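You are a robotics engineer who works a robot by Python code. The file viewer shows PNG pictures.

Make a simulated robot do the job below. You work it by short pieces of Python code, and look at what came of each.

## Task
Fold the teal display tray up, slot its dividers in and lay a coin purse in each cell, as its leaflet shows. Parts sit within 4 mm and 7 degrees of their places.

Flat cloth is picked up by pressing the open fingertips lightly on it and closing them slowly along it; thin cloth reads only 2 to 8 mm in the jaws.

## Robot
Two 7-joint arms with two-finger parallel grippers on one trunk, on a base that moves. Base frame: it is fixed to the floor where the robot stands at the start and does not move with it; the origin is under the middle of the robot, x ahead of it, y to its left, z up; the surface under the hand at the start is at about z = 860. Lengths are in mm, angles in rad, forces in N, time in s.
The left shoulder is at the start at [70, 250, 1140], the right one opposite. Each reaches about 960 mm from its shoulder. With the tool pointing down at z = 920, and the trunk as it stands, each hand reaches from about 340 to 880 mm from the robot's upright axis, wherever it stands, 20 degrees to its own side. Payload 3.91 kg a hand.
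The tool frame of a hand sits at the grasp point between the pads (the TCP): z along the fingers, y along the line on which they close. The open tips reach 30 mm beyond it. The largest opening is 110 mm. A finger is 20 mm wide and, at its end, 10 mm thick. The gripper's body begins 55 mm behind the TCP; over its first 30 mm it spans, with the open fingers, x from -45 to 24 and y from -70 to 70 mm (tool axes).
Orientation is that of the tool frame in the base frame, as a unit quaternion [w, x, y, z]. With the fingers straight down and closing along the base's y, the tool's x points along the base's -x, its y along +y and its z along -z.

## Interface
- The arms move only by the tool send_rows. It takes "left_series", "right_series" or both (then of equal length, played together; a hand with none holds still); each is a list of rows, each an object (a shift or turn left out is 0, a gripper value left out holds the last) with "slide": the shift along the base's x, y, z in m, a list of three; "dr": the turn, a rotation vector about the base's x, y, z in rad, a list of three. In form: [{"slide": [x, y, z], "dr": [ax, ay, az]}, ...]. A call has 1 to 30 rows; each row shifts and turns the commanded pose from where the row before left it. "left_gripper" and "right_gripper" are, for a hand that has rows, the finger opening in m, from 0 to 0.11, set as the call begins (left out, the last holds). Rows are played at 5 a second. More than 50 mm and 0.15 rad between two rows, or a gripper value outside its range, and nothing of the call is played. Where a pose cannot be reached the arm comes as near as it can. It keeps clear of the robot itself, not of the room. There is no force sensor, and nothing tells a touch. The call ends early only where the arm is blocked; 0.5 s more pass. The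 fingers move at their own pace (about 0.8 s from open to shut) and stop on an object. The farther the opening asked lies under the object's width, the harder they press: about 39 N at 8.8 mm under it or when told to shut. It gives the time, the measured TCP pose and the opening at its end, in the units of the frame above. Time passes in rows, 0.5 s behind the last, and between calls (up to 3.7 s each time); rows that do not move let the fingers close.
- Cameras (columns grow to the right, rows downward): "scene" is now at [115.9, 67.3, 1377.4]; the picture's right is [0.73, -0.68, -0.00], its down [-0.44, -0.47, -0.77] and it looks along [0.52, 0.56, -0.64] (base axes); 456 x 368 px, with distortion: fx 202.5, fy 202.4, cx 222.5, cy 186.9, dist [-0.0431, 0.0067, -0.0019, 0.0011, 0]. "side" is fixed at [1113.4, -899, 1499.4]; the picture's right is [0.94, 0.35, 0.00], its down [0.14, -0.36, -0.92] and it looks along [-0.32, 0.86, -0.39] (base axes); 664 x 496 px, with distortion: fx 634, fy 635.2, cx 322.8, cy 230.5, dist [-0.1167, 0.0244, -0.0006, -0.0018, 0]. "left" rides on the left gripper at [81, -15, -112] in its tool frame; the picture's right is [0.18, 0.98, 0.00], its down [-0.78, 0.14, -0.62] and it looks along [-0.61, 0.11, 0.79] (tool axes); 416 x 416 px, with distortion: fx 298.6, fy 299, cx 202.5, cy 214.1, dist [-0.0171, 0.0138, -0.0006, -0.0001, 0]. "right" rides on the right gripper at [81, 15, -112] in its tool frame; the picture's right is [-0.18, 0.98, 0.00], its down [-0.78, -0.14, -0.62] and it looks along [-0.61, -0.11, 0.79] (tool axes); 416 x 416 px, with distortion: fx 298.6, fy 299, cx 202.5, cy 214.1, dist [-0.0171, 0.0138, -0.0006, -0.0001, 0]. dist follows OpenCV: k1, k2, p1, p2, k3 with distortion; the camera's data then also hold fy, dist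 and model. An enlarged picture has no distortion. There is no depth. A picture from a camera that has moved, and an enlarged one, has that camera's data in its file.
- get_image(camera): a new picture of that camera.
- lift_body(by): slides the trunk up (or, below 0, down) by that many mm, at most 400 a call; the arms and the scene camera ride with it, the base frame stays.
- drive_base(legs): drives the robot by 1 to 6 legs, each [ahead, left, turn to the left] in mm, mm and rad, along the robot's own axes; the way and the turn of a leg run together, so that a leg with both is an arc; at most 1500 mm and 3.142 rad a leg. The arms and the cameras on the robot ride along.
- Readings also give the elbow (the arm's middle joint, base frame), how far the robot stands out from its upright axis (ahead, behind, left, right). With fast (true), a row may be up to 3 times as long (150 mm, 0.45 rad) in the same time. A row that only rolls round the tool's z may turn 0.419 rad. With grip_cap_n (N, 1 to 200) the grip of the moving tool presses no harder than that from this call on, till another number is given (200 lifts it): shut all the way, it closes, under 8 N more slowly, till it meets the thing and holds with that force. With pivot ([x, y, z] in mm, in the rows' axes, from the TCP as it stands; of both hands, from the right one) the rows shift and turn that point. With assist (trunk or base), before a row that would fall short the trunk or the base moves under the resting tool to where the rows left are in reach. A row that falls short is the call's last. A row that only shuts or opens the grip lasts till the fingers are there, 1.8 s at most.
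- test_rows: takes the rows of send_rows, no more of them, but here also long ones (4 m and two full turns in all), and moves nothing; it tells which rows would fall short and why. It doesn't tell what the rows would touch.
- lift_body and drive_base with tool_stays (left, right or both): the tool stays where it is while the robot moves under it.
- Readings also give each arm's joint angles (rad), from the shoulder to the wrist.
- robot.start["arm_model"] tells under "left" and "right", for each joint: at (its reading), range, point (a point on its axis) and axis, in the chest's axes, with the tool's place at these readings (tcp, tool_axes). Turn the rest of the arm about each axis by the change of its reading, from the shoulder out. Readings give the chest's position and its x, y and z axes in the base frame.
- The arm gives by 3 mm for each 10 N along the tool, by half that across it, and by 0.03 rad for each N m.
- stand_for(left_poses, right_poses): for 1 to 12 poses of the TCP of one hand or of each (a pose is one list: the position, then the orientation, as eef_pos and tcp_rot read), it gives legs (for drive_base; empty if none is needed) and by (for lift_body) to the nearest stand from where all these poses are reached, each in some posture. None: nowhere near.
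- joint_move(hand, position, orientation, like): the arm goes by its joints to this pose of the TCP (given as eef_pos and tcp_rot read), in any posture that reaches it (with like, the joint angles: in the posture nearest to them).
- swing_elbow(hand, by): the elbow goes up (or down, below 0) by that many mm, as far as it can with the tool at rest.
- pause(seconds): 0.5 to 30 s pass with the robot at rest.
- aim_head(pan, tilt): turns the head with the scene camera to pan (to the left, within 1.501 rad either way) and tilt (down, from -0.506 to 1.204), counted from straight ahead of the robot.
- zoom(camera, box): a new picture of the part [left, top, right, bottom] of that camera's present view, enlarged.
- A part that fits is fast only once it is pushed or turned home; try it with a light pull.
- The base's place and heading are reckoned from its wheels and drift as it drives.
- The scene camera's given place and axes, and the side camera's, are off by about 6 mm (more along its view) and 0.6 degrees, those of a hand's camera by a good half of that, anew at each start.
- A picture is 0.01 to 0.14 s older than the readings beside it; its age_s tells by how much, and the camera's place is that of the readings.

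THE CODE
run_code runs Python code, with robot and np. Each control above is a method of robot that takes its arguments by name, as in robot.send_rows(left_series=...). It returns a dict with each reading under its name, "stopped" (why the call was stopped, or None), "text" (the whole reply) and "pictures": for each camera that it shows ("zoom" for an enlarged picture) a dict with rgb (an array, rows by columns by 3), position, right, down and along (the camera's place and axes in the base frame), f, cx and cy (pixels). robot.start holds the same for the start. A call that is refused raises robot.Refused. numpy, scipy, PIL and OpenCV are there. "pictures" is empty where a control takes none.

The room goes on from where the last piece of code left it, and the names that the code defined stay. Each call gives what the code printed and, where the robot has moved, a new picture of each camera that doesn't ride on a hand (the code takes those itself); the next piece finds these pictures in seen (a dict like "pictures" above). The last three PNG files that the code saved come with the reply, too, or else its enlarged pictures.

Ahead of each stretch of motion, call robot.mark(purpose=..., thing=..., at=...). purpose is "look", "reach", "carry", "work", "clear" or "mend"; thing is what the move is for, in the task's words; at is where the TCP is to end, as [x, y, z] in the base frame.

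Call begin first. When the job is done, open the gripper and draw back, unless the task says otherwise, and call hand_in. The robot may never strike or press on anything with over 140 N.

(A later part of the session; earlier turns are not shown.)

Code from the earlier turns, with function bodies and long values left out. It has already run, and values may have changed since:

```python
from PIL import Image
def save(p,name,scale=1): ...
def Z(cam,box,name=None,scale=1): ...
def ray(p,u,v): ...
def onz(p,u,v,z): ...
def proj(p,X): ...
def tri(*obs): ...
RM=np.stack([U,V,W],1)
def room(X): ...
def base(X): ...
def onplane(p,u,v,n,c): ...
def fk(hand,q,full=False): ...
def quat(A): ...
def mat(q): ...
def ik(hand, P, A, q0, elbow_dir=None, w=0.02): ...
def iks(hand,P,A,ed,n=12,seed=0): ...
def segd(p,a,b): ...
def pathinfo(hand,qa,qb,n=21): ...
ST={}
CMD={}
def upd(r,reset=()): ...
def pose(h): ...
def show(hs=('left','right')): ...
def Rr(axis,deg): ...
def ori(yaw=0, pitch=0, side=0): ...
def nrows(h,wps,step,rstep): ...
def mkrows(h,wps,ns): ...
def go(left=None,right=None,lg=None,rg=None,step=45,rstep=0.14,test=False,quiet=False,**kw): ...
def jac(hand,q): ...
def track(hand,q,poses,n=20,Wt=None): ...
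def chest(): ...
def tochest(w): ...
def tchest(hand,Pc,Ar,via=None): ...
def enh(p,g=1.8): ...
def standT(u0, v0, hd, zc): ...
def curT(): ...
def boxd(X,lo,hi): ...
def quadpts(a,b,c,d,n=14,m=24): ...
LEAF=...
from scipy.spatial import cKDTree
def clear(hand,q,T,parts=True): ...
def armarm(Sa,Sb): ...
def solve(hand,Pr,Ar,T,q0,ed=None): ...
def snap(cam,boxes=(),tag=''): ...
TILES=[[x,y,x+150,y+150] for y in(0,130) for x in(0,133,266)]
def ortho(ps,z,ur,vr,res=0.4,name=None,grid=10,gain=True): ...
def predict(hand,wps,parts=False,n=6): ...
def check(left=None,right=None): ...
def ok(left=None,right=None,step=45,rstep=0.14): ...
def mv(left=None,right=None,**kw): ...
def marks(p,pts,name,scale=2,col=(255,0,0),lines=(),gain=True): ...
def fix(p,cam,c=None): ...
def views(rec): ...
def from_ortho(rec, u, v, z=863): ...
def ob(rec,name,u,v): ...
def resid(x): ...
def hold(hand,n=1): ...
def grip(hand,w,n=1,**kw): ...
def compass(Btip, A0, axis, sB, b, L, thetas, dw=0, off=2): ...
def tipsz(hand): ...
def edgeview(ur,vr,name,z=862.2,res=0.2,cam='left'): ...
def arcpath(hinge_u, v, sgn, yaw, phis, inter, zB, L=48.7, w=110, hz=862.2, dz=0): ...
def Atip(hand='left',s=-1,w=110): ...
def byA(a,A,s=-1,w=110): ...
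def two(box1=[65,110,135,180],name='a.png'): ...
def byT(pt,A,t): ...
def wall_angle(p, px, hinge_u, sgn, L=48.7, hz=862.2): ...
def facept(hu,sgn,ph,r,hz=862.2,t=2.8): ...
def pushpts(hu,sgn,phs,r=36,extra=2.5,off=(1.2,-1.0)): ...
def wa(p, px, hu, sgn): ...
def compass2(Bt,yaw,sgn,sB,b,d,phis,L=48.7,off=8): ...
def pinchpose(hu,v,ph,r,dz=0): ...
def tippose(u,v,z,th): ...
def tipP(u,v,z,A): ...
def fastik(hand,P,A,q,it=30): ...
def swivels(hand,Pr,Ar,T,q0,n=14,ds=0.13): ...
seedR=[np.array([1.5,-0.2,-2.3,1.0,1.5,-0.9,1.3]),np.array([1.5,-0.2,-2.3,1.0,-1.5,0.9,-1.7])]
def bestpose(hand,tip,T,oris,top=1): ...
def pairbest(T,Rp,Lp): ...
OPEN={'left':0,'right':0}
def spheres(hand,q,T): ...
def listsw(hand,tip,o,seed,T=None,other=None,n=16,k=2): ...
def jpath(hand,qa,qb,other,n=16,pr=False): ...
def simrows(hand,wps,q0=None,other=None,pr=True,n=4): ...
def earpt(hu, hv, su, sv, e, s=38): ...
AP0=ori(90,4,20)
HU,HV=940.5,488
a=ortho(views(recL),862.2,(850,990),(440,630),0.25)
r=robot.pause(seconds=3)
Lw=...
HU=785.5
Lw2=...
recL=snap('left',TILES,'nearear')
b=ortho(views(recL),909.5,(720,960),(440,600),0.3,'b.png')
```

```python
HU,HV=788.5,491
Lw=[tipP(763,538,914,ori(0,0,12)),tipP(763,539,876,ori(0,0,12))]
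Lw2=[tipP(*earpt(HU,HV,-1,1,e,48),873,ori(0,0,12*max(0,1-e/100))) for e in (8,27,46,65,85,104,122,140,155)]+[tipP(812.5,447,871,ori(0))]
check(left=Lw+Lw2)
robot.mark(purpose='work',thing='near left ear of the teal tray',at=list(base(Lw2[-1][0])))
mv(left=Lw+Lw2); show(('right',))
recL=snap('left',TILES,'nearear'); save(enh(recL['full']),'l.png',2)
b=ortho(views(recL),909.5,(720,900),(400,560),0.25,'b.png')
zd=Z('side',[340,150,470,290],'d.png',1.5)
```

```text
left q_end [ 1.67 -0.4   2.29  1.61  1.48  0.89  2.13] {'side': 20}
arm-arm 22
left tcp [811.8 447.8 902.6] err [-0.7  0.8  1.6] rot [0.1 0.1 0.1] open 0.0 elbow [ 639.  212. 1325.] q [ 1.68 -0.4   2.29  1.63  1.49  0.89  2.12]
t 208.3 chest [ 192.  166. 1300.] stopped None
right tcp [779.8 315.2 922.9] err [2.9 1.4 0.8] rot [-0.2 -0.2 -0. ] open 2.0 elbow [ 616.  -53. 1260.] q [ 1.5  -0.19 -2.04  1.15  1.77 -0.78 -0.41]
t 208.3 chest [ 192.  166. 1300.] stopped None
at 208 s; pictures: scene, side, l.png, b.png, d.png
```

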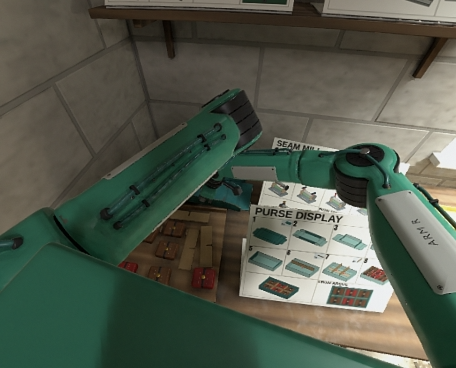

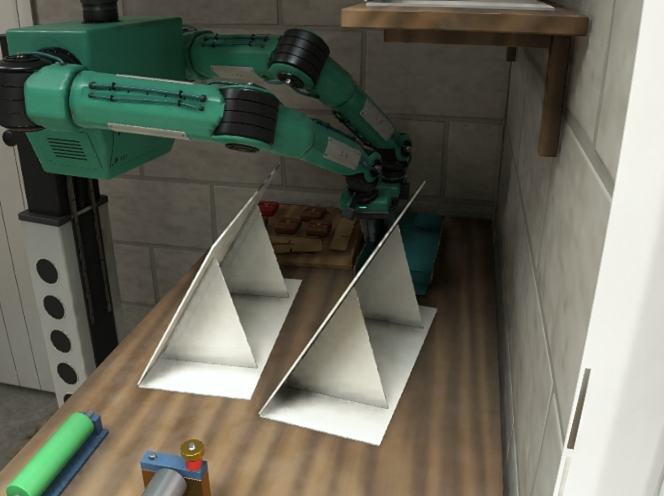

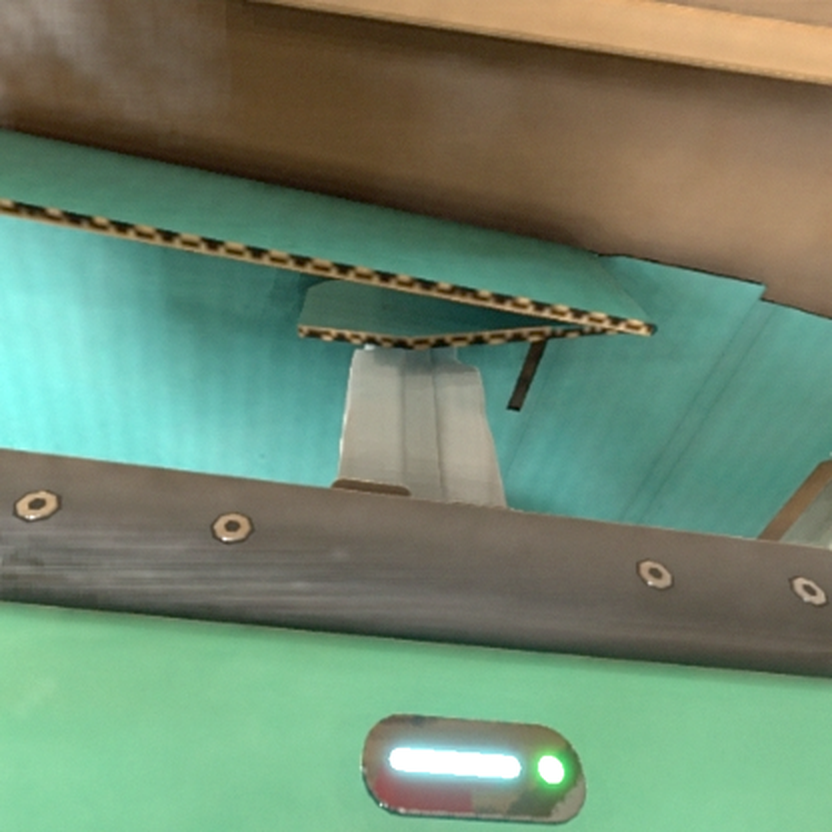

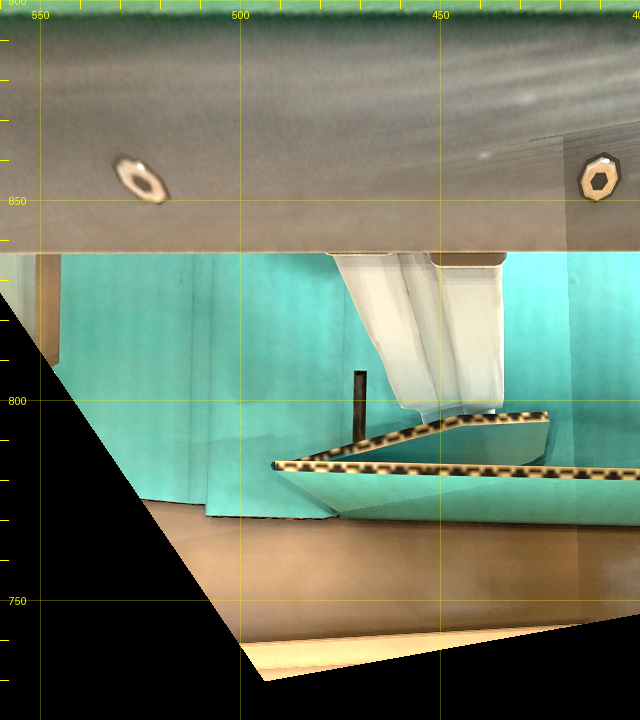

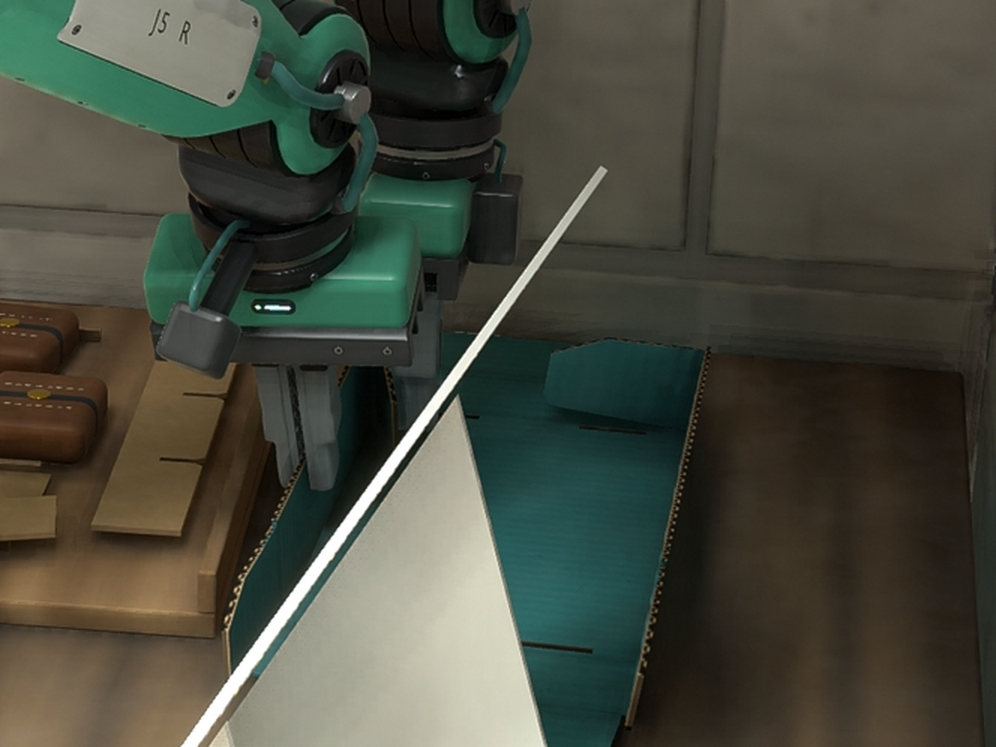

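```python
T=curT(); qL=np.array(ST['left_joint angles']); qR=np.array(ST['right_joint angles'])
OPEN['right']=0; OPEN['left']=2
RP={'n0':((760,205,874),(0,5,0)),'n1':((812,297,872),(0,8,12)),'f0':((972,205,876),(0,22,0)),'f90':((892,240,874),(0,18,5)),'f1':((915,297,872),(0,22,15)),'lift':((805,188,866),(0,0,-10)),'up':((830,235,945),(0,5,0)),'over':((850,200,960),(0,8,0)),'str':((850,272,912),(0,10,5))}
for name,tip,o in (('near',(786,470,868),(-90,4,0)),('near-5',(786,470,868),(-90,4,-6)),('far',(942,470,868),(-90,-4,0))):
    ls=[x for x in swivels('left',*tipP(*tip,ori(*o)),T,qL,8,0.15) if x[0]>3]; ls.sort(key=lambda x:x[1][2])
    for l in (ls[0],ls[-1]):
        out={}
        for k,(t_,o_) in RP.items():
            rs=[x for x in swivels('right',*tipP(*t_,ori(*o_)),T,seedR[0],8,0.15)]
            b=max(rs,key=lambda x:min(x[0],armarm(x[2],l[2]))); out[k]=(round(b[0]),round(armarm(b[2],l[2])))
        print(name,l[1].round(2),l[2][3,:3].round(),round(l[3]['side']),out)
```

```text
near [ 1.7  -0.36  2.35  1.74  1.65  0.81  0.33] [ 648.  224. 1336.] 31 {'n0': (38, 61), 'n1': (41, 59), 'f0': (12, 100), 'f90': (43, 89), 'f1': (23, 77), 'lift': (16, 61), 'up': (54, 50), 'over': (23, 31), 'str': (56, 51)}
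near [ 1.8  -0.25  2.51  1.74  1.53  0.65  0.33] [ 659.  263. 1374.] 31 {'n0': (38, 104), 'n1': (41, 74), 'f0': (12, 153), 'f90': (43, 117), 'f1': (23, 77), 'lift': (16, 106), 'up': (54, 69), 'over': (23, 74), 'str': (56, 67)}
near-5 [ 1.64 -0.36  2.26  1.72  1.73  0.99  0.29] [ 651.  227. 1314.] 16 {'n0': (38, 48), 'n1': (41, 52), 'f0': (12, 86), 'f90': (43, 75), 'f1': (23, 76), 'lift': (16, 48), 'up': (54, 52), 'over': (23, 23), 'str': (54, 54)}
near-5 [ 1.8  -0.2   2.51  1.72  1.55  0.75  0.27] [ 667.  284. 1374.] 16 {'n0': (38, 122), 'n1': (41, 83), 'f0': (12, 167), 'f90': (43, 128), 'f1': (23, 87), 'lift': (16, 122), 'up': (54, 82), 'over': (23, 87), 'str': (56, 82)}
far [ 1.2  -0.23  1.44  0.95  1.86  1.45  0.98] [ 646.  282. 1159.] 31 {'n0': (31, 12), 'n1': (30, 1), 'f0': (12, 72), 'f90': (43, 45), 'f1': (23, 34), 'lift': (16, 32), 'up': (54, 7), 'over': (23, 30), 'str': (54, 4)}
far [ 1.63 -0.04  2.5   0.95  0.83  0.96  1.1 ] [ 687.  343. 1307.] 31 {'n0': (38, 123), 'n1': (41, 86), 'f0': (12, 129), 'f90': (43, 110), 'f1': (23, 78), 'lift': (16, 105), 'up': (54, 61), 'over': (23, 89), 'str': (56, 58)}
at 208 s; pictures: none, as the robot has not moved
```

```python
r=robot.pause(seconds=3); upd(r)
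AL=ori(-91.1,4,0)
Lw=[tipP(828,458,886,ori(0)),tipP(828,468,922,ori(-15,1,0)),tipP(790,463,926,ori(-80,4,0)),tipP(782,462,916,AL)]
check(left=Lw+[tipP(786,462,868,AL)])
robot.mark(purpose='reach',thing='near long wall of the teal tray, to hold it',at=list(base(tipP(786,462,868,AL)[0])))
mv(left=Lw[:2],quiet=True); OPEN['left']=24
mv(left=Lw[2:],lg=24)
recL=snap('left',TILES,'nearpinchL'); save(enh(recL['full']),'l.png',2)
b=ortho(views(recL),909.5,(720,900),(400,560),0.25,'b.png')
zd=Z('side',[340,150,470,290],'d.png',1.5)
```

```text
left q_end [ 1.73 -0.35  2.39  1.74  1.62  0.77  0.32] {'side': 39}
arm-arm 27
left tcp [778.5 462.3 947.6] err [-1.4  0.3  1.7] rot [ 0.   0.3 -0.2] open 23.8 elbow [ 635.  214. 1378.] q [ 1.83 -0.39  2.36  1.83  1.56  0.82  0.33]
t 214.9 chest [ 192.  165. 1298.] stopped None
at 215 s; pictures: scene, side, l.png, b.png, d.png
```

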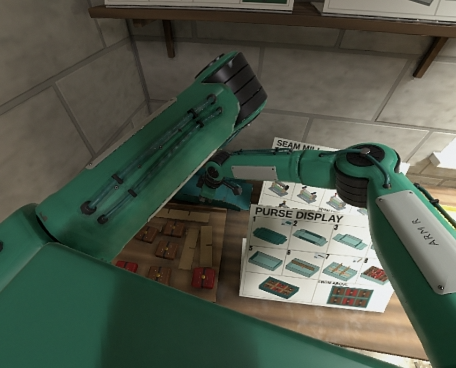

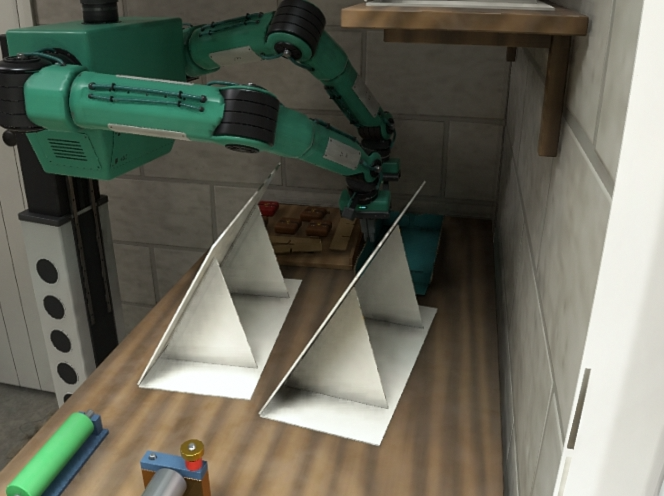

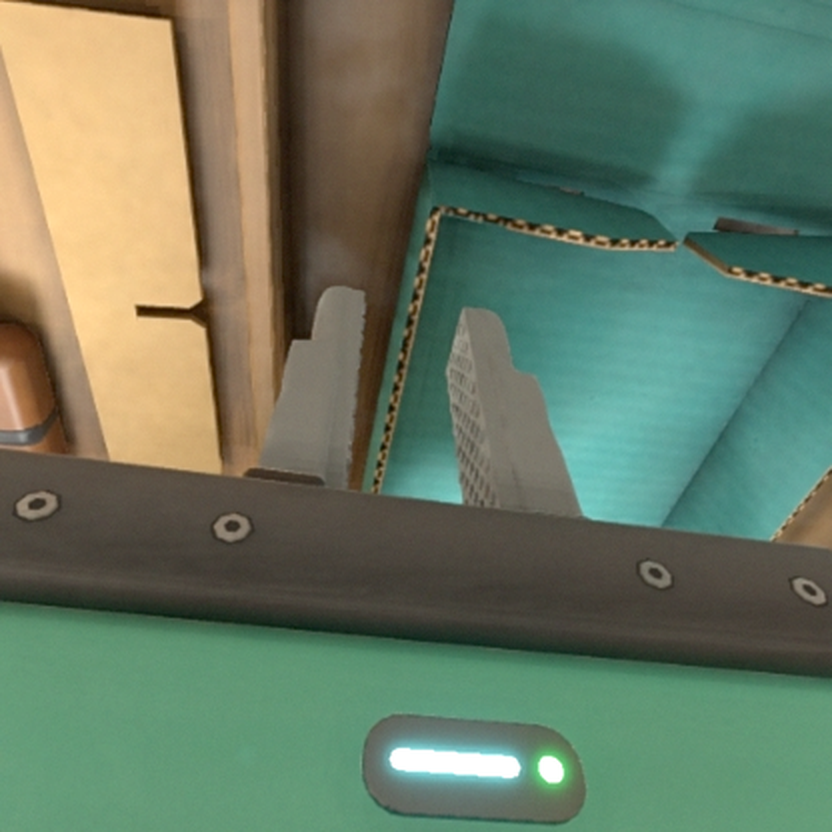

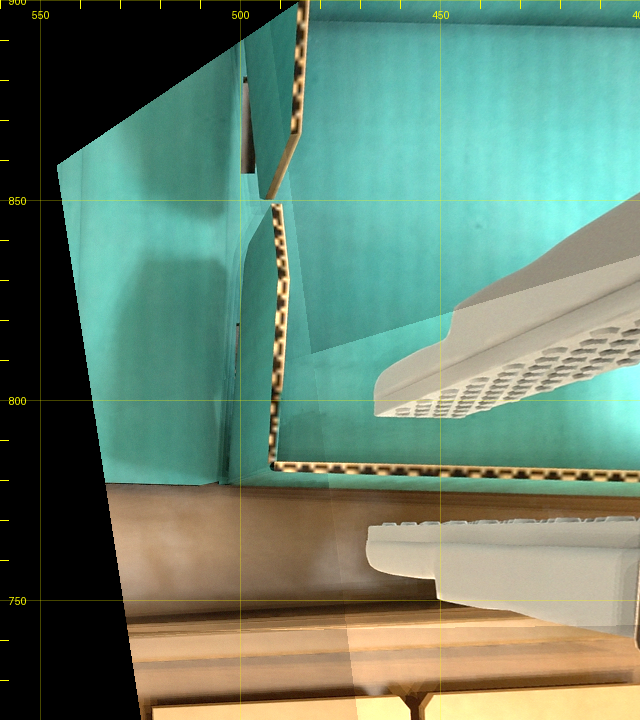

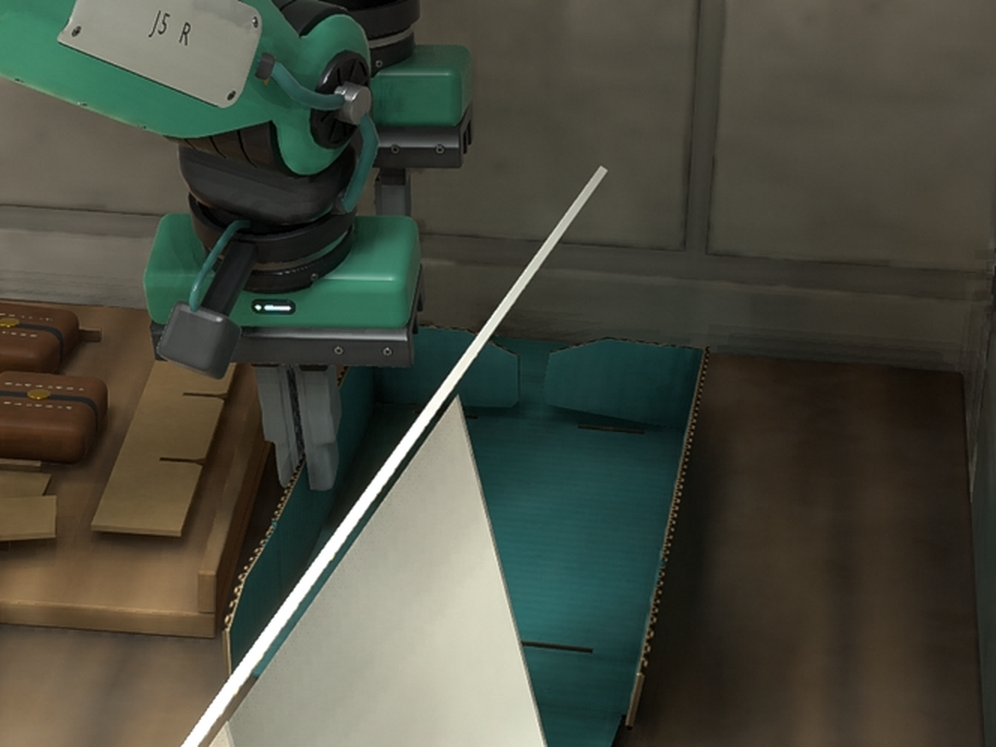

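```python
OPEN['right']=24
robot.mark(purpose='reach',thing='near right ear of the teal tray',at=list(base(tipP(762,206,874,ori(0,3,0))[0])))
Lw=[tipP(783,462,905,AL),tipP(786.5,462,867,AL)+(20,)]
Rw=[tipP(779,324,894,AP0),tipP(777,313,924,AP0)+(20,)]
check(left=Lw,right=Rw); mv(left=Lw,right=Rw,rg=24,quiet=True)
OPEN['right']=0; OPEN['left']=2
AL=ori(-90,4,0)
Lw=[tipP(786.5,462,867,ori(-91.1,4,0)),tipP(788.5,474,867,AL)]
Rw=[tipP(775,280,926,ori(55,4,13)),tipP(762,210,920,ori(0,3,0))]
check(left=Lw,right=Rw); mv(left=Lw,right=Rw,lg=0,rg=0)
recR=snap('right',TILES,'nearearR'); save(enh(recR['full']),'r.png',2)
a=ortho(views(recR),862.2,(700,880),(110,290),0.25); b=ortho(views(recR),909.5,(700,880),(110,290),0.25)
Image.fromarray(np.hstack([a,b])).save('b.png')
```

```text
left q_end [ 1.73 -0.35  2.39  1.74  1.62  0.77  0.32] {'side': 39}
right q_end [ 1.55 -0.15 -2.02  1.22  1.79 -0.8  -0.4 ] {'leaf': 31}
arm-arm 39
left q_end [ 1.72 -0.33  2.37  1.73  1.62  0.78  0.32] {'side': 27}
right q_end [ 1.74 -0.17 -2.25  1.34  1.9  -0.92  1.22] {}
arm-arm 35
left tcp [786.5 473.6 897.2] err [ 0.1 -0.4  0.3] rot [-0.   0.  -0.1] open 2.2 elbow [ 650.  237. 1349.] q [ 1.73 -0.33  2.39  1.74  1.62  0.77  0.31]
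right tcp [762.3 210.8 949.4] err [ 1.9  0.8 -0.6] rot [-0.1  0.  -0.2] open 0.0 elbow [ 622.  -82. 1333.] q [ 1.67 -0.12 -2.15  1.35  1.77 -1.01  1.26]
t 219.3 chest [ 193.  165. 1301.] stopped None
at 219 s; pictures: scene, side, r.png, b.png
```

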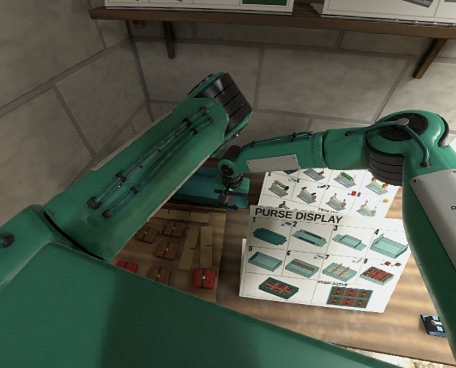

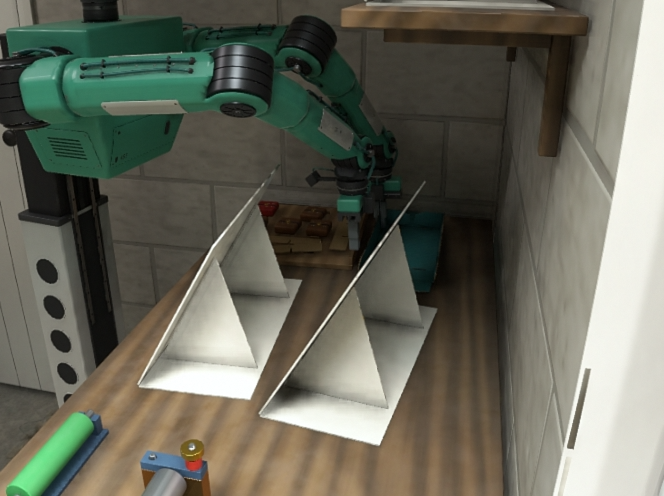

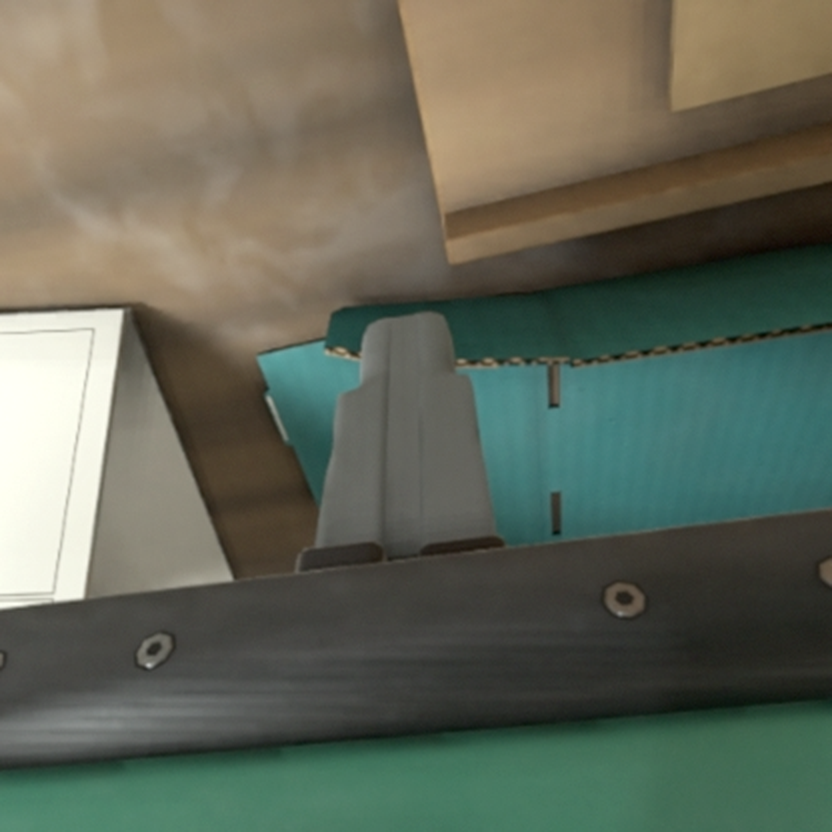

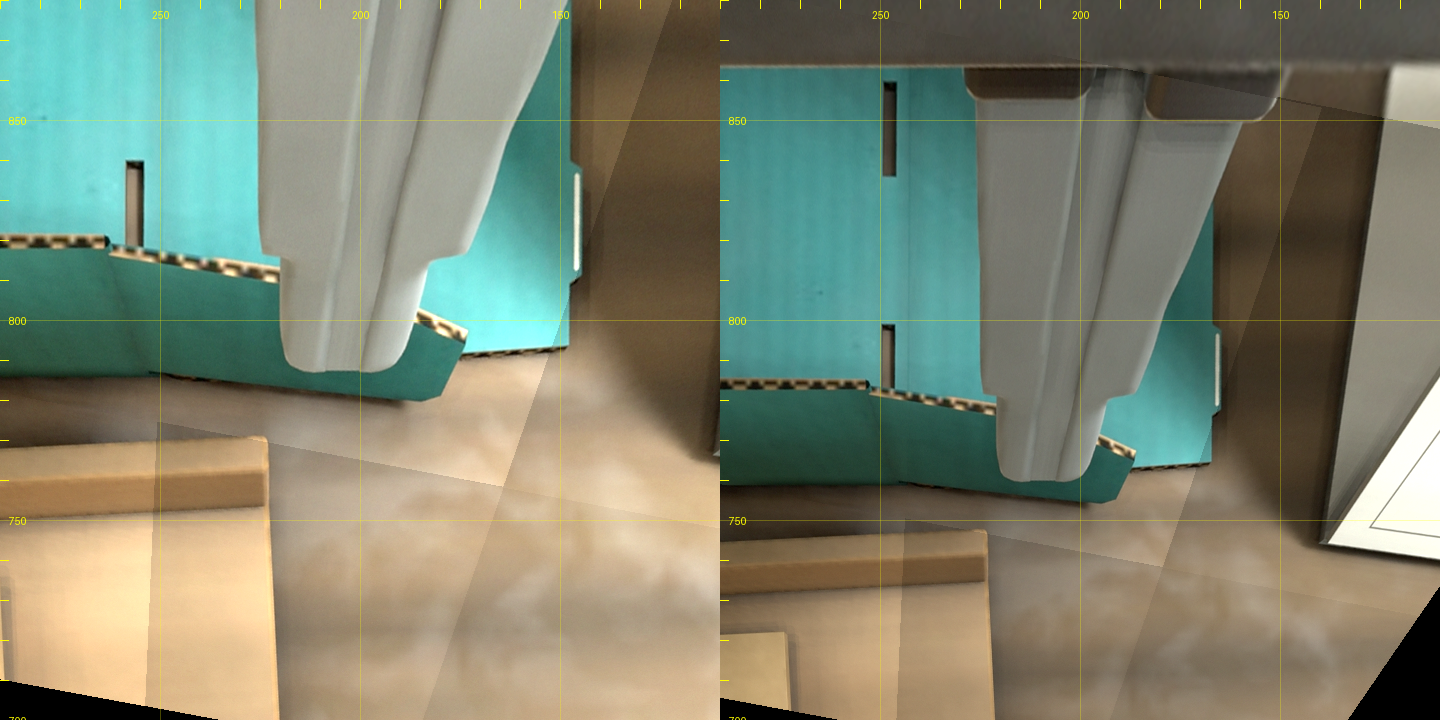

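```python
HU,HV=786.5,252.5
Rw=[tipP(755,203,914,ori(0,3,0)),tipP(756.5,203,876,ori(0,3,0))]
Rw2=[tipP(*earpt(HU,HV,-1,-1,e,48),874,ori(0,3+5*e/160,10*max(0,(e-60)/100))) for e in (5,25,45,65,85,104,122,140,155)]+[tipP(811,297,872,ori(0,8,10))]
check(right=Rw+Rw2)
q=simrows('right',Rw+Rw2,pr=False); print(clear('right',q,curT(),False)[0])
robot.mark(purpose='work',thing='near right ear of the teal tray',at=list(base(Rw2[-1][0])))
mv(right=Rw+Rw2); show(('left',))
recR=snap('right',TILES,'nearearR'); save(enh(recR['full']),'r.png',2)
b=ortho(views(recR),909.5,(740,880),(200,360),0.25,'b.png')
```

```text
right q_end [ 1.49 -0.27 -2.13  1.01  1.74 -0.86  1.15] {'leaf': 13}
arm-arm 58
{'side': 265.3306280243995, 'back': 239.16352714916604, 'shelf': 156.9838937841432, 'leaf': 33.02070977501302, 'chest': 104.60117816001286, 'head': 165.79031928083157}
right tcp [807.  293.2 901.2] err [ 0.2  1.3 -0.1] rot [ 0.  -0.   0.2] open 0.0 elbow [ 611.  -32. 1251.] q [ 1.47 -0.25 -2.07  1.03  1.67 -0.89  1.17]
t 222.2 chest [ 192.  166. 1300.] stopped None
left tcp [786.4 474.  897.2] err [-0.  -0.   0.3] rot [-0.   0.  -0.1] open 2.2 elbow [ 652.  235. 1345.] q [ 1.74 -0.33  2.39  1.75  1.62  0.77  0.31]
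t 222.2 chest [ 192.  166. 1300.] stopped None
at 222 s; pictures: scene, side, r.png, b.png
```

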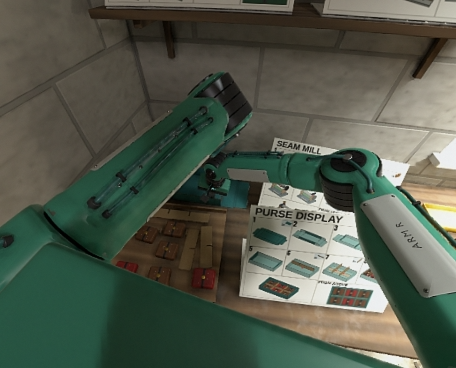

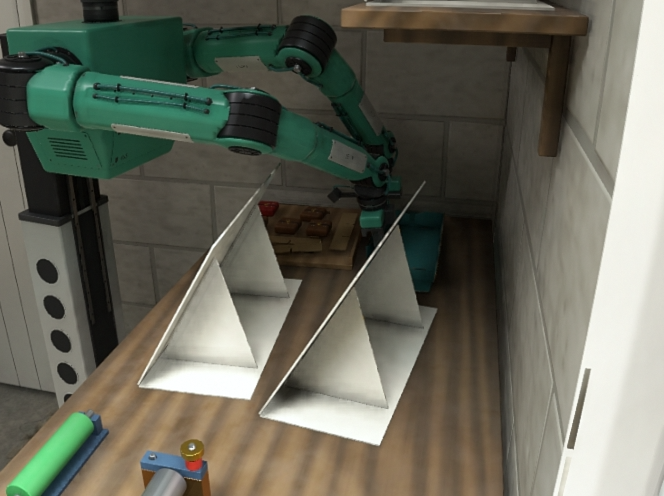

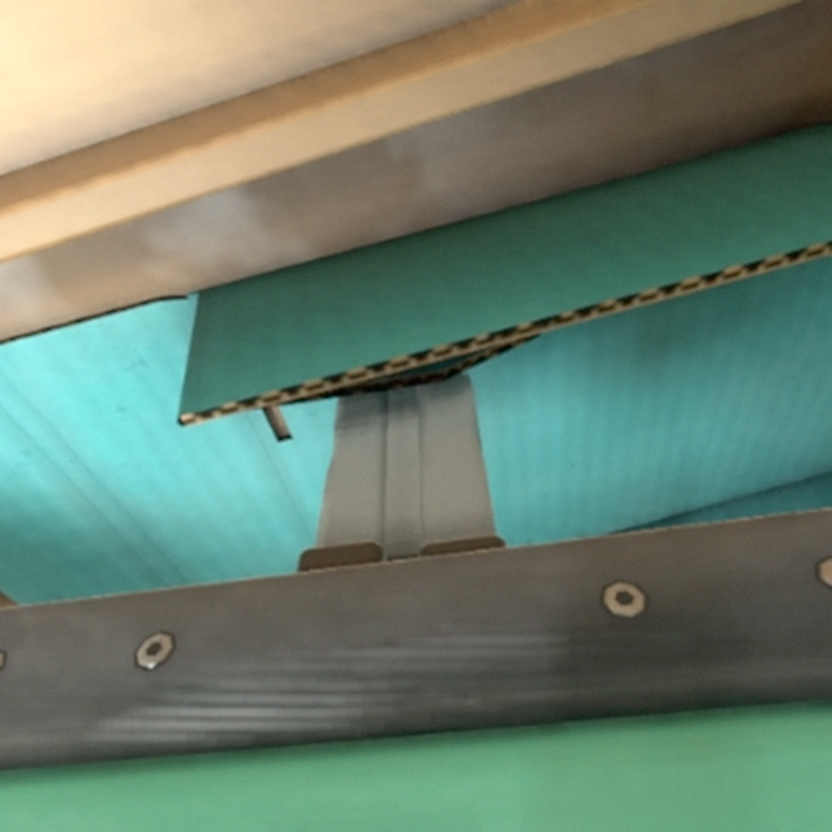

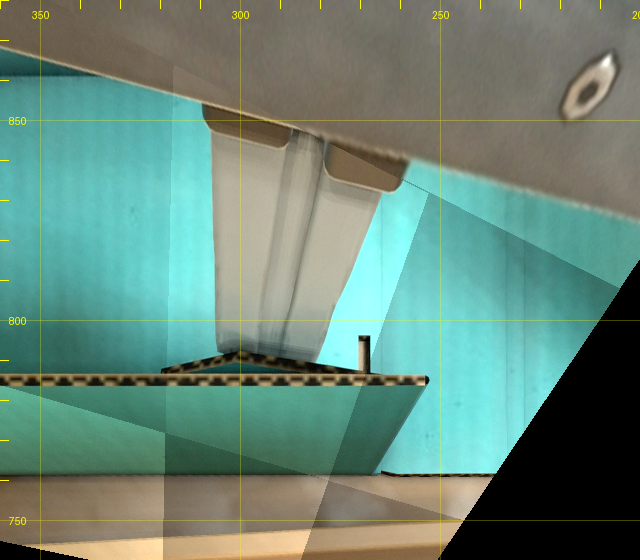

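```python
zs=Z('scene',[240,125,320,205],'s.png',1); zd=Z('side',[400,160,460,220],'d.png',1)
print(zs['rgb'].shape,zd['rgb'].shape)
print(LEAF[:24:23],LEAF[336-24:336:23],LEAF[336:360:23],LEAF[-24::23])
```

```text
(373, 456, 3) (498, 664, 3)
[[ 472.    150.    860.  ]
 [ 575.91  131.67 1044.15]] [[ 534.77 -255.05  941.85]
 [ 638.   -270.   1126.  ]] [[ 778.    134.    860.  ]
 [ 876.71   91.53 1041.38]] [[ 755.61 -278.88  940.62]
 [ 855.   -320.   1122.  ]]
at 222 s; pictures: s.png, d.png
```

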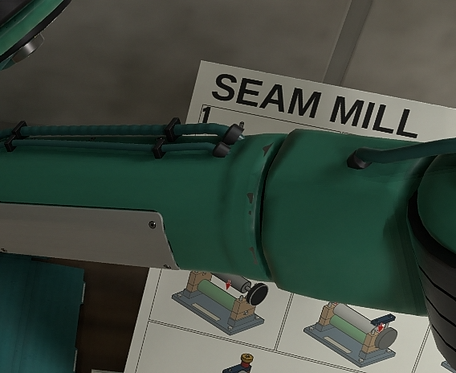

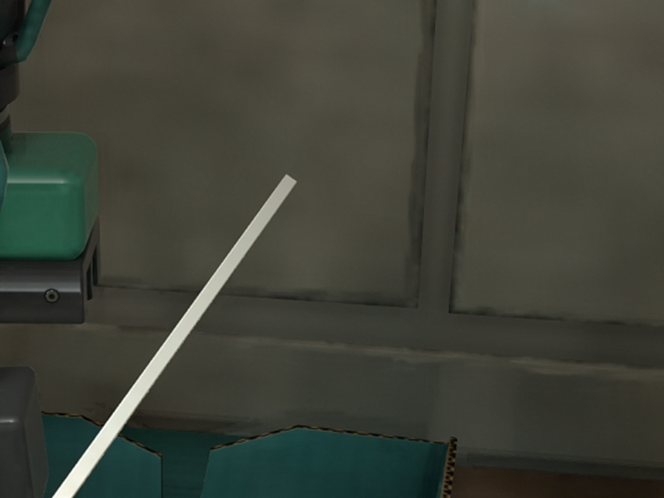

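```python
X=room(onz(fix(zs,'scene'),201,60,1122)); print(X)
L1_=quadpts((472,150,860),(472-0,-262,860),(638,-270,1126),(621,150,1126),30,50)
d_=np.array([X[0]-925,X[1]-99,0])
L2_=quadpts((766,110,860),(706,-305,860),np.array([855,-320,1122])+d_,X,30,50)
LEAF=np.vstack([L1_,L2_]); LT=cKDTree(LEAF); LT1=cKDTree(L1_); LT2=cKDTree(L2_)
def leafinfo(hand,q,T=None):
    S=spheres(hand,q,T or curT())[0]; a=LT1.query(S[:,:3])[0]-S[:,3]; b=LT2.query(S[:,:3])[0]-S[:,3]
    return 'L1 %d(%d) L2 %d(%d)'%(a.min(),a.argmin(),b.min(),b.argmin())
def simq(hand,wps,q0=None,other=True):
    q=np.array(ST[hand+'_joint angles']) if q0 is None else q0; T=curT(); oh='left' if hand=='right' else 'right'
    So=spheres(oh,np.array(ST[oh+'_joint angles']),T)[0]
    for w in wps:
        q=simrows(hand,[w],q,pr=False); d,S=clear(hand,q,T,False)
        print('  ',w[0].round(),q.round(2),'el',S[3,:3].round(),leafinfo(hand,q),{k:round(v) for k,v in d.items() if v<50 and k!='leaf'},'aa',round(armarm(S,So)))
    return q
HU,HV=942,252.5
Rw=[tipP(828,286,886,ori(0,9,10)),tipP(845,262,922,ori(0,12,6)),tipP(950,212,925,ori(0,20,0)),tipP(974,205,914,ori(0,22,0)),tipP(978,205,878,ori(0,22,0))]
Rw2=[tipP(*(np.array(earpt(HU,HV,1,-1,e,48))+[12*max(0,np.cos(np.radians(e))),0]),876,ori(0,22,12*max(0,(e-60)/100))) for e in (10,28,46,65,85,104,122,140,155)]+[tipP(917,297,874,ori(0,22,12))]
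simq('right',Rw+Rw2)
```

```text
[ 916.17   90.86 1122.  ]
   [823. 281. 915.] [ 1.48 -0.23 -2.06  1.01  1.68 -0.9   1.13] el [ 617.  -38. 1255.] L1 39(5) L2 91(12) {} aa 67
   [839. 259. 951.] [ 1.56 -0.2  -2.07  1.06  1.66 -0.95  1.17] el [ 620.  -47. 1288.] L1 67(6) L2 81(12) {} aa 60
   [940. 212. 953.] [ 1.49 -0.28 -2.11  0.68  1.64 -0.96  0.92] el [ 614.  -17. 1261.] L1 63(5) L2 45(18) {} aa 97
   [963. 205. 942.] [ 1.43 -0.32 -2.1   0.52  1.64 -0.94  0.82] el [ 608.    0. 1239.] L1 42(3) L2 48(18) {} aa 104
   [967. 205. 906.] [ 1.32 -0.4  -2.1   0.3   1.65 -0.91  0.69] el [ 590.   32. 1201.] L1 4(4) L2 44(8) {} aa 114
   [947. 203. 904.] [ 1.39 -0.31 -2.14  0.57  1.6  -0.88  0.89] el [ 606.   -7. 1224.] L1 24(4) L2 46(8) {} aa 122
   [932. 203. 904.] [ 1.43 -0.27 -2.17  0.7   1.57 -0.87  0.99] el [ 612.  -22. 1237.] L1 34(5) L2 40(18) {} aa 124
   [916. 207. 904.] [ 1.46 -0.25 -2.19  0.8   1.55 -0.86  1.08] el [ 615.  -30. 1248.] L1 38(5) L2 37(18) {} aa 120
   [899. 218. 904.] [ 1.49 -0.24 -2.2   0.88  1.52 -0.85  1.16] el [ 616.  -32. 1256.] L1 40(5) L2 44(18) {} aa 113
   [885. 234. 904.] [ 1.49 -0.24 -2.2   0.93  1.5  -0.82  1.22] el [ 617.  -32. 1259.] L1 40(5) L2 57(18) {} aa 103
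   [881. 247. 904.] [ 1.49 -0.25 -2.18  0.94  1.5  -0.8   1.24] el [ 616.  -30. 1257.] L1 37(5) L2 67(18) {} aa 97
   [882. 261. 904.] [ 1.47 -0.26 -2.17  0.91  1.51 -0.78  1.23] el [ 614.  -24. 1252.] L1 34(5) L2 77(18) {} aa 93
   [888. 274. 903.] [ 1.45 -0.28 -2.14  0.85  1.53 -0.76  1.19] el [ 612.  -16. 1243.] L1 28(5) L2 86(18) {} aa 89
   [897. 284. 903.] [ 1.42 -0.31 -2.12  0.77  1.56 -0.75  1.13] el [ 608.   -6. 1232.] L1 23(5) L2 94(18) {} aa 82
   [906. 291. 901.] [ 1.39 -0.34 -2.1   0.68  1.58 -0.76  1.06] el [ 603.    6. 1222.] L1 16(5) L2 94(8) {} aa 77
at 222 s; pictures: none, as the robot has not moved
```

```python
def farpath(HU,HV,p,z,side=12,s=46):
    k=(906-z)*np.tan(np.radians(p))
    st=HU+5+4+k+10/np.cos(np.radians(p))
    Rw=[tipP(828,286,886,ori(0,9,10)),tipP(845,262,922,ori(0,14,6)),tipP(st-35,HV-s+4,925,ori(0,p,0)),tipP(st-8,HV-s,914,ori(0,p,0)),tipP(st,HV-s,z,ori(0,p,0))]
    Rw2=[tipP(*(np.array(earpt(HU,HV,1,-1,e,s))+[k*max(0,np.cos(np.radians(e))),0]),z-(z-874)*e/160,ori(0,p-(p-22)*e/160,side*max(0,(e-60)/100))) for e in (10,28,46,65,85,104,122,140,155)]+[tipP(HU-25,HV+s-4,874,ori(0,22,side))]
    return Rw,Rw2
def minleaf(hand,wps,q):
    m=1e9; q4=9; q2=9; q3=0
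    for w in wps:
        q=simrows(hand,[w],q,pr=False,n=2); m=min(m,clear(hand,q,curT(),False)[0]['leaf']); q4=min(q4,q[3]); q2=min(q2,q[1]); q3=max(q3,abs(q[2]))
    return round(m),round(q4,2),round(q2,2),round(q3,2)
qR=np.array(ST['right_joint angles']); P,A=CMD['right']
rs=sorted(swivels('right',room(P),RM.T@A,curT(),qR,4,0.13),key=lambda x:x[1][2])
for x in rs[:5:2]:
    print(x[1].round(2),x[2][3,:3].round())
    for HU_ in (942,922):
        print('   ',HU_,[(p,z,minleaf('right',sum(farpath(HU_,252.5,p,z),[]),x[1])) for p,z in ((22,880),(28,884),(34,886))])
```

```text
[ 1.6  -0.34 -2.35  1.01  2.03 -0.72  1.09] [ 611.    5. 1296.]
    942 [(22, 880, (26, np.float64(0.41), np.float64(-0.41), np.float64(2.51))), (28, 884, (35, np.float64(0.6), np.float64(-0.4), np.float64(2.58))), (34, 886, (35, np.float64(0.69), np.float64(-0.41), np.float64(2.67)))]
    922 [(22, 880, (34, np.float64(0.63), np.float64(-0.39), np.float64(2.54))), (28, 884, (33, np.float64(0.76), np.float64(-0.4), np.float64(2.61))), (34, 886, (32, np.float64(0.83), np.float64(-0.44), np.float64(2.71)))]
[ 1.53 -0.29 -2.22  1.01  1.85 -0.8   1.13] [ 615.  -14. 1274.]
    942 [(22, 880, (20, np.float64(0.41), np.float64(-0.39), np.float64(2.36))), (28, 884, (27, np.float64(0.6), np.float64(-0.36), np.float64(2.41))), (34, 886, (27, np.float64(0.69), np.float64(-0.37), np.float64(2.48)))]
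    922 [(22, 880, (34, np.float64(0.63), np.float64(-0.34), np.float64(2.38))), (28, 884, (33, np.float64(0.76), np.float64(-0.34), np.float64(2.43))), (34, 886, (32, np.float64(0.83), np.float64(-0.35), np.float64(2.51)))]
[ 1.46 -0.25 -2.07  1.01  1.67 -0.89  1.16] [ 615.  -31. 1247.]
    942 [(22, 880, (13, np.float64(0.41), np.float64(-0.37), np.float64(2.2))), (28, 884, (17, np.float64(0.6), np.float64(-0.33), np.float64(2.24))), (34, 886, (18, np.float64(0.69), np.float64(-0.33), np.float64(2.29)))]
    922 [(22, 880, (23, np.float64(0.63), np.float64(-0.3), np.float64(2.22))), (28, 884, (23, np.float64(0.76), np.float64(-0.3), np.float64(2.26))), (34, 886, (24, np.float64(0.83), np.float64(-0.3), np.float64(2.31)))]
at 222 s; pictures: none, as the robot has not moved
```

```python
r=robot.swing_elbow(hand='right',by=42); upd(r); show(('right',))
r=robot.pause(seconds=1.5); upd(r)
Rw,Rw2=farpath(942,252.5,27,884)
print(minleaf('right',Rw+Rw2,np.array(ST['right_joint angles'])))
robot.mark(purpose='reach',thing='far right ear of the teal tray',at=list(base(Rw[-1][0])))
mv(right=Rw[:4])
recR=snap('right',TILES,'farearR'); save(enh(recR['full']),'r.png',2)
a=ortho(views(recR),862.2,(800,1000),(140,320),0.25); b=ortho(views(recR),909.5,(800,1000),(140,320),0.25)
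Image.fromarray(np.hstack([a,b])).save('b.png')
simq('right',Rw[4:]+Rw2)
```

```text
right tcp [807.5 293.3 900.9] err [ 0.7  1.5 -0.4] rot [0.  0.  0.1] open 0.0 elbow [ 609.    0. 1295.] q [ 1.6  -0.34 -2.33  1.03  2.   -0.73  1.1 ]
t 223.4 chest [ 192.  166. 1296.] stopped None
(34, np.float64(0.59), np.float64(-0.4), np.float64(2.53))
right tcp [952.5 207.7 940.5] err [ 0.7  1.2 -0.2] rot [-0.1  0.4 -0.1] open 0.0 elbow [ 612.  -33. 1251.] q [ 1.47 -0.24 -2.06  0.75  1.41 -0.9   1.06]
t 227.2 chest [ 192.  165. 1299.] stopped None
   [960. 206. 911.] [ 1.37 -0.3  -2.06  0.58  1.42 -0.86  0.96] el [ 606.  -10. 1216.] L1 18(4) L2 48(8) {} aa 126
   [945. 205. 910.] [ 1.41 -0.25 -2.08  0.71  1.39 -0.86  1.05] el [ 611.  -28. 1227.] L1 27(4) L2 44(18) {} aa 130
   [931. 205. 909.] [ 1.43 -0.23 -2.09  0.79  1.37 -0.87  1.12] el [ 614.  -39. 1234.] L1 31(5) L2 37(18) {} aa 130
   [915. 209. 908.] [ 1.45 -0.21 -2.1   0.87  1.35 -0.88  1.18] el [ 616.  -45. 1240.] L1 32(5) L2 37(18) {} aa 123
   [899. 219. 907.] [ 1.46 -0.21 -2.11  0.93  1.34 -0.89  1.23] el [ 617.  -46. 1244.] L1 32(5) L2 45(18) {} aa 111
   [886. 234. 906.] [ 1.45 -0.21 -2.1   0.96  1.33 -0.87  1.28] el [ 617.  -46. 1244.] L1 30(5) L2 57(18) {} aa 101
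   [882. 247. 905.] [ 1.44 -0.22 -2.08  0.96  1.34 -0.85  1.28] el [ 616.  -43. 1240.] L1 26(5) L2 67(18) {} aa 96
   [883. 260. 904.] [ 1.43 -0.23 -2.06  0.92  1.36 -0.83  1.25] el [ 614.  -37. 1234.] L1 22(5) L2 76(18) {} aa 93
   [889. 273. 903.] [ 1.4  -0.26 -2.03  0.86  1.39 -0.81  1.2 ] el [ 611.  -27. 1225.] L1 17(5) L2 85(18) {} aa 90
   [898. 282. 902.] [ 1.37 -0.28 -2.    0.77  1.43 -0.8   1.13] el [ 607.  -16. 1215.] L1 13(5) L2 91(8) {} aa 83
   [906. 289. 901.] [ 1.35 -0.31 -1.98  0.69  1.46 -0.8   1.06] el [ 602.   -3. 1209.] L1 9(4) L2 91(8) {} aa 79
at 227 s; pictures: scene, side, r.png, b.png
```

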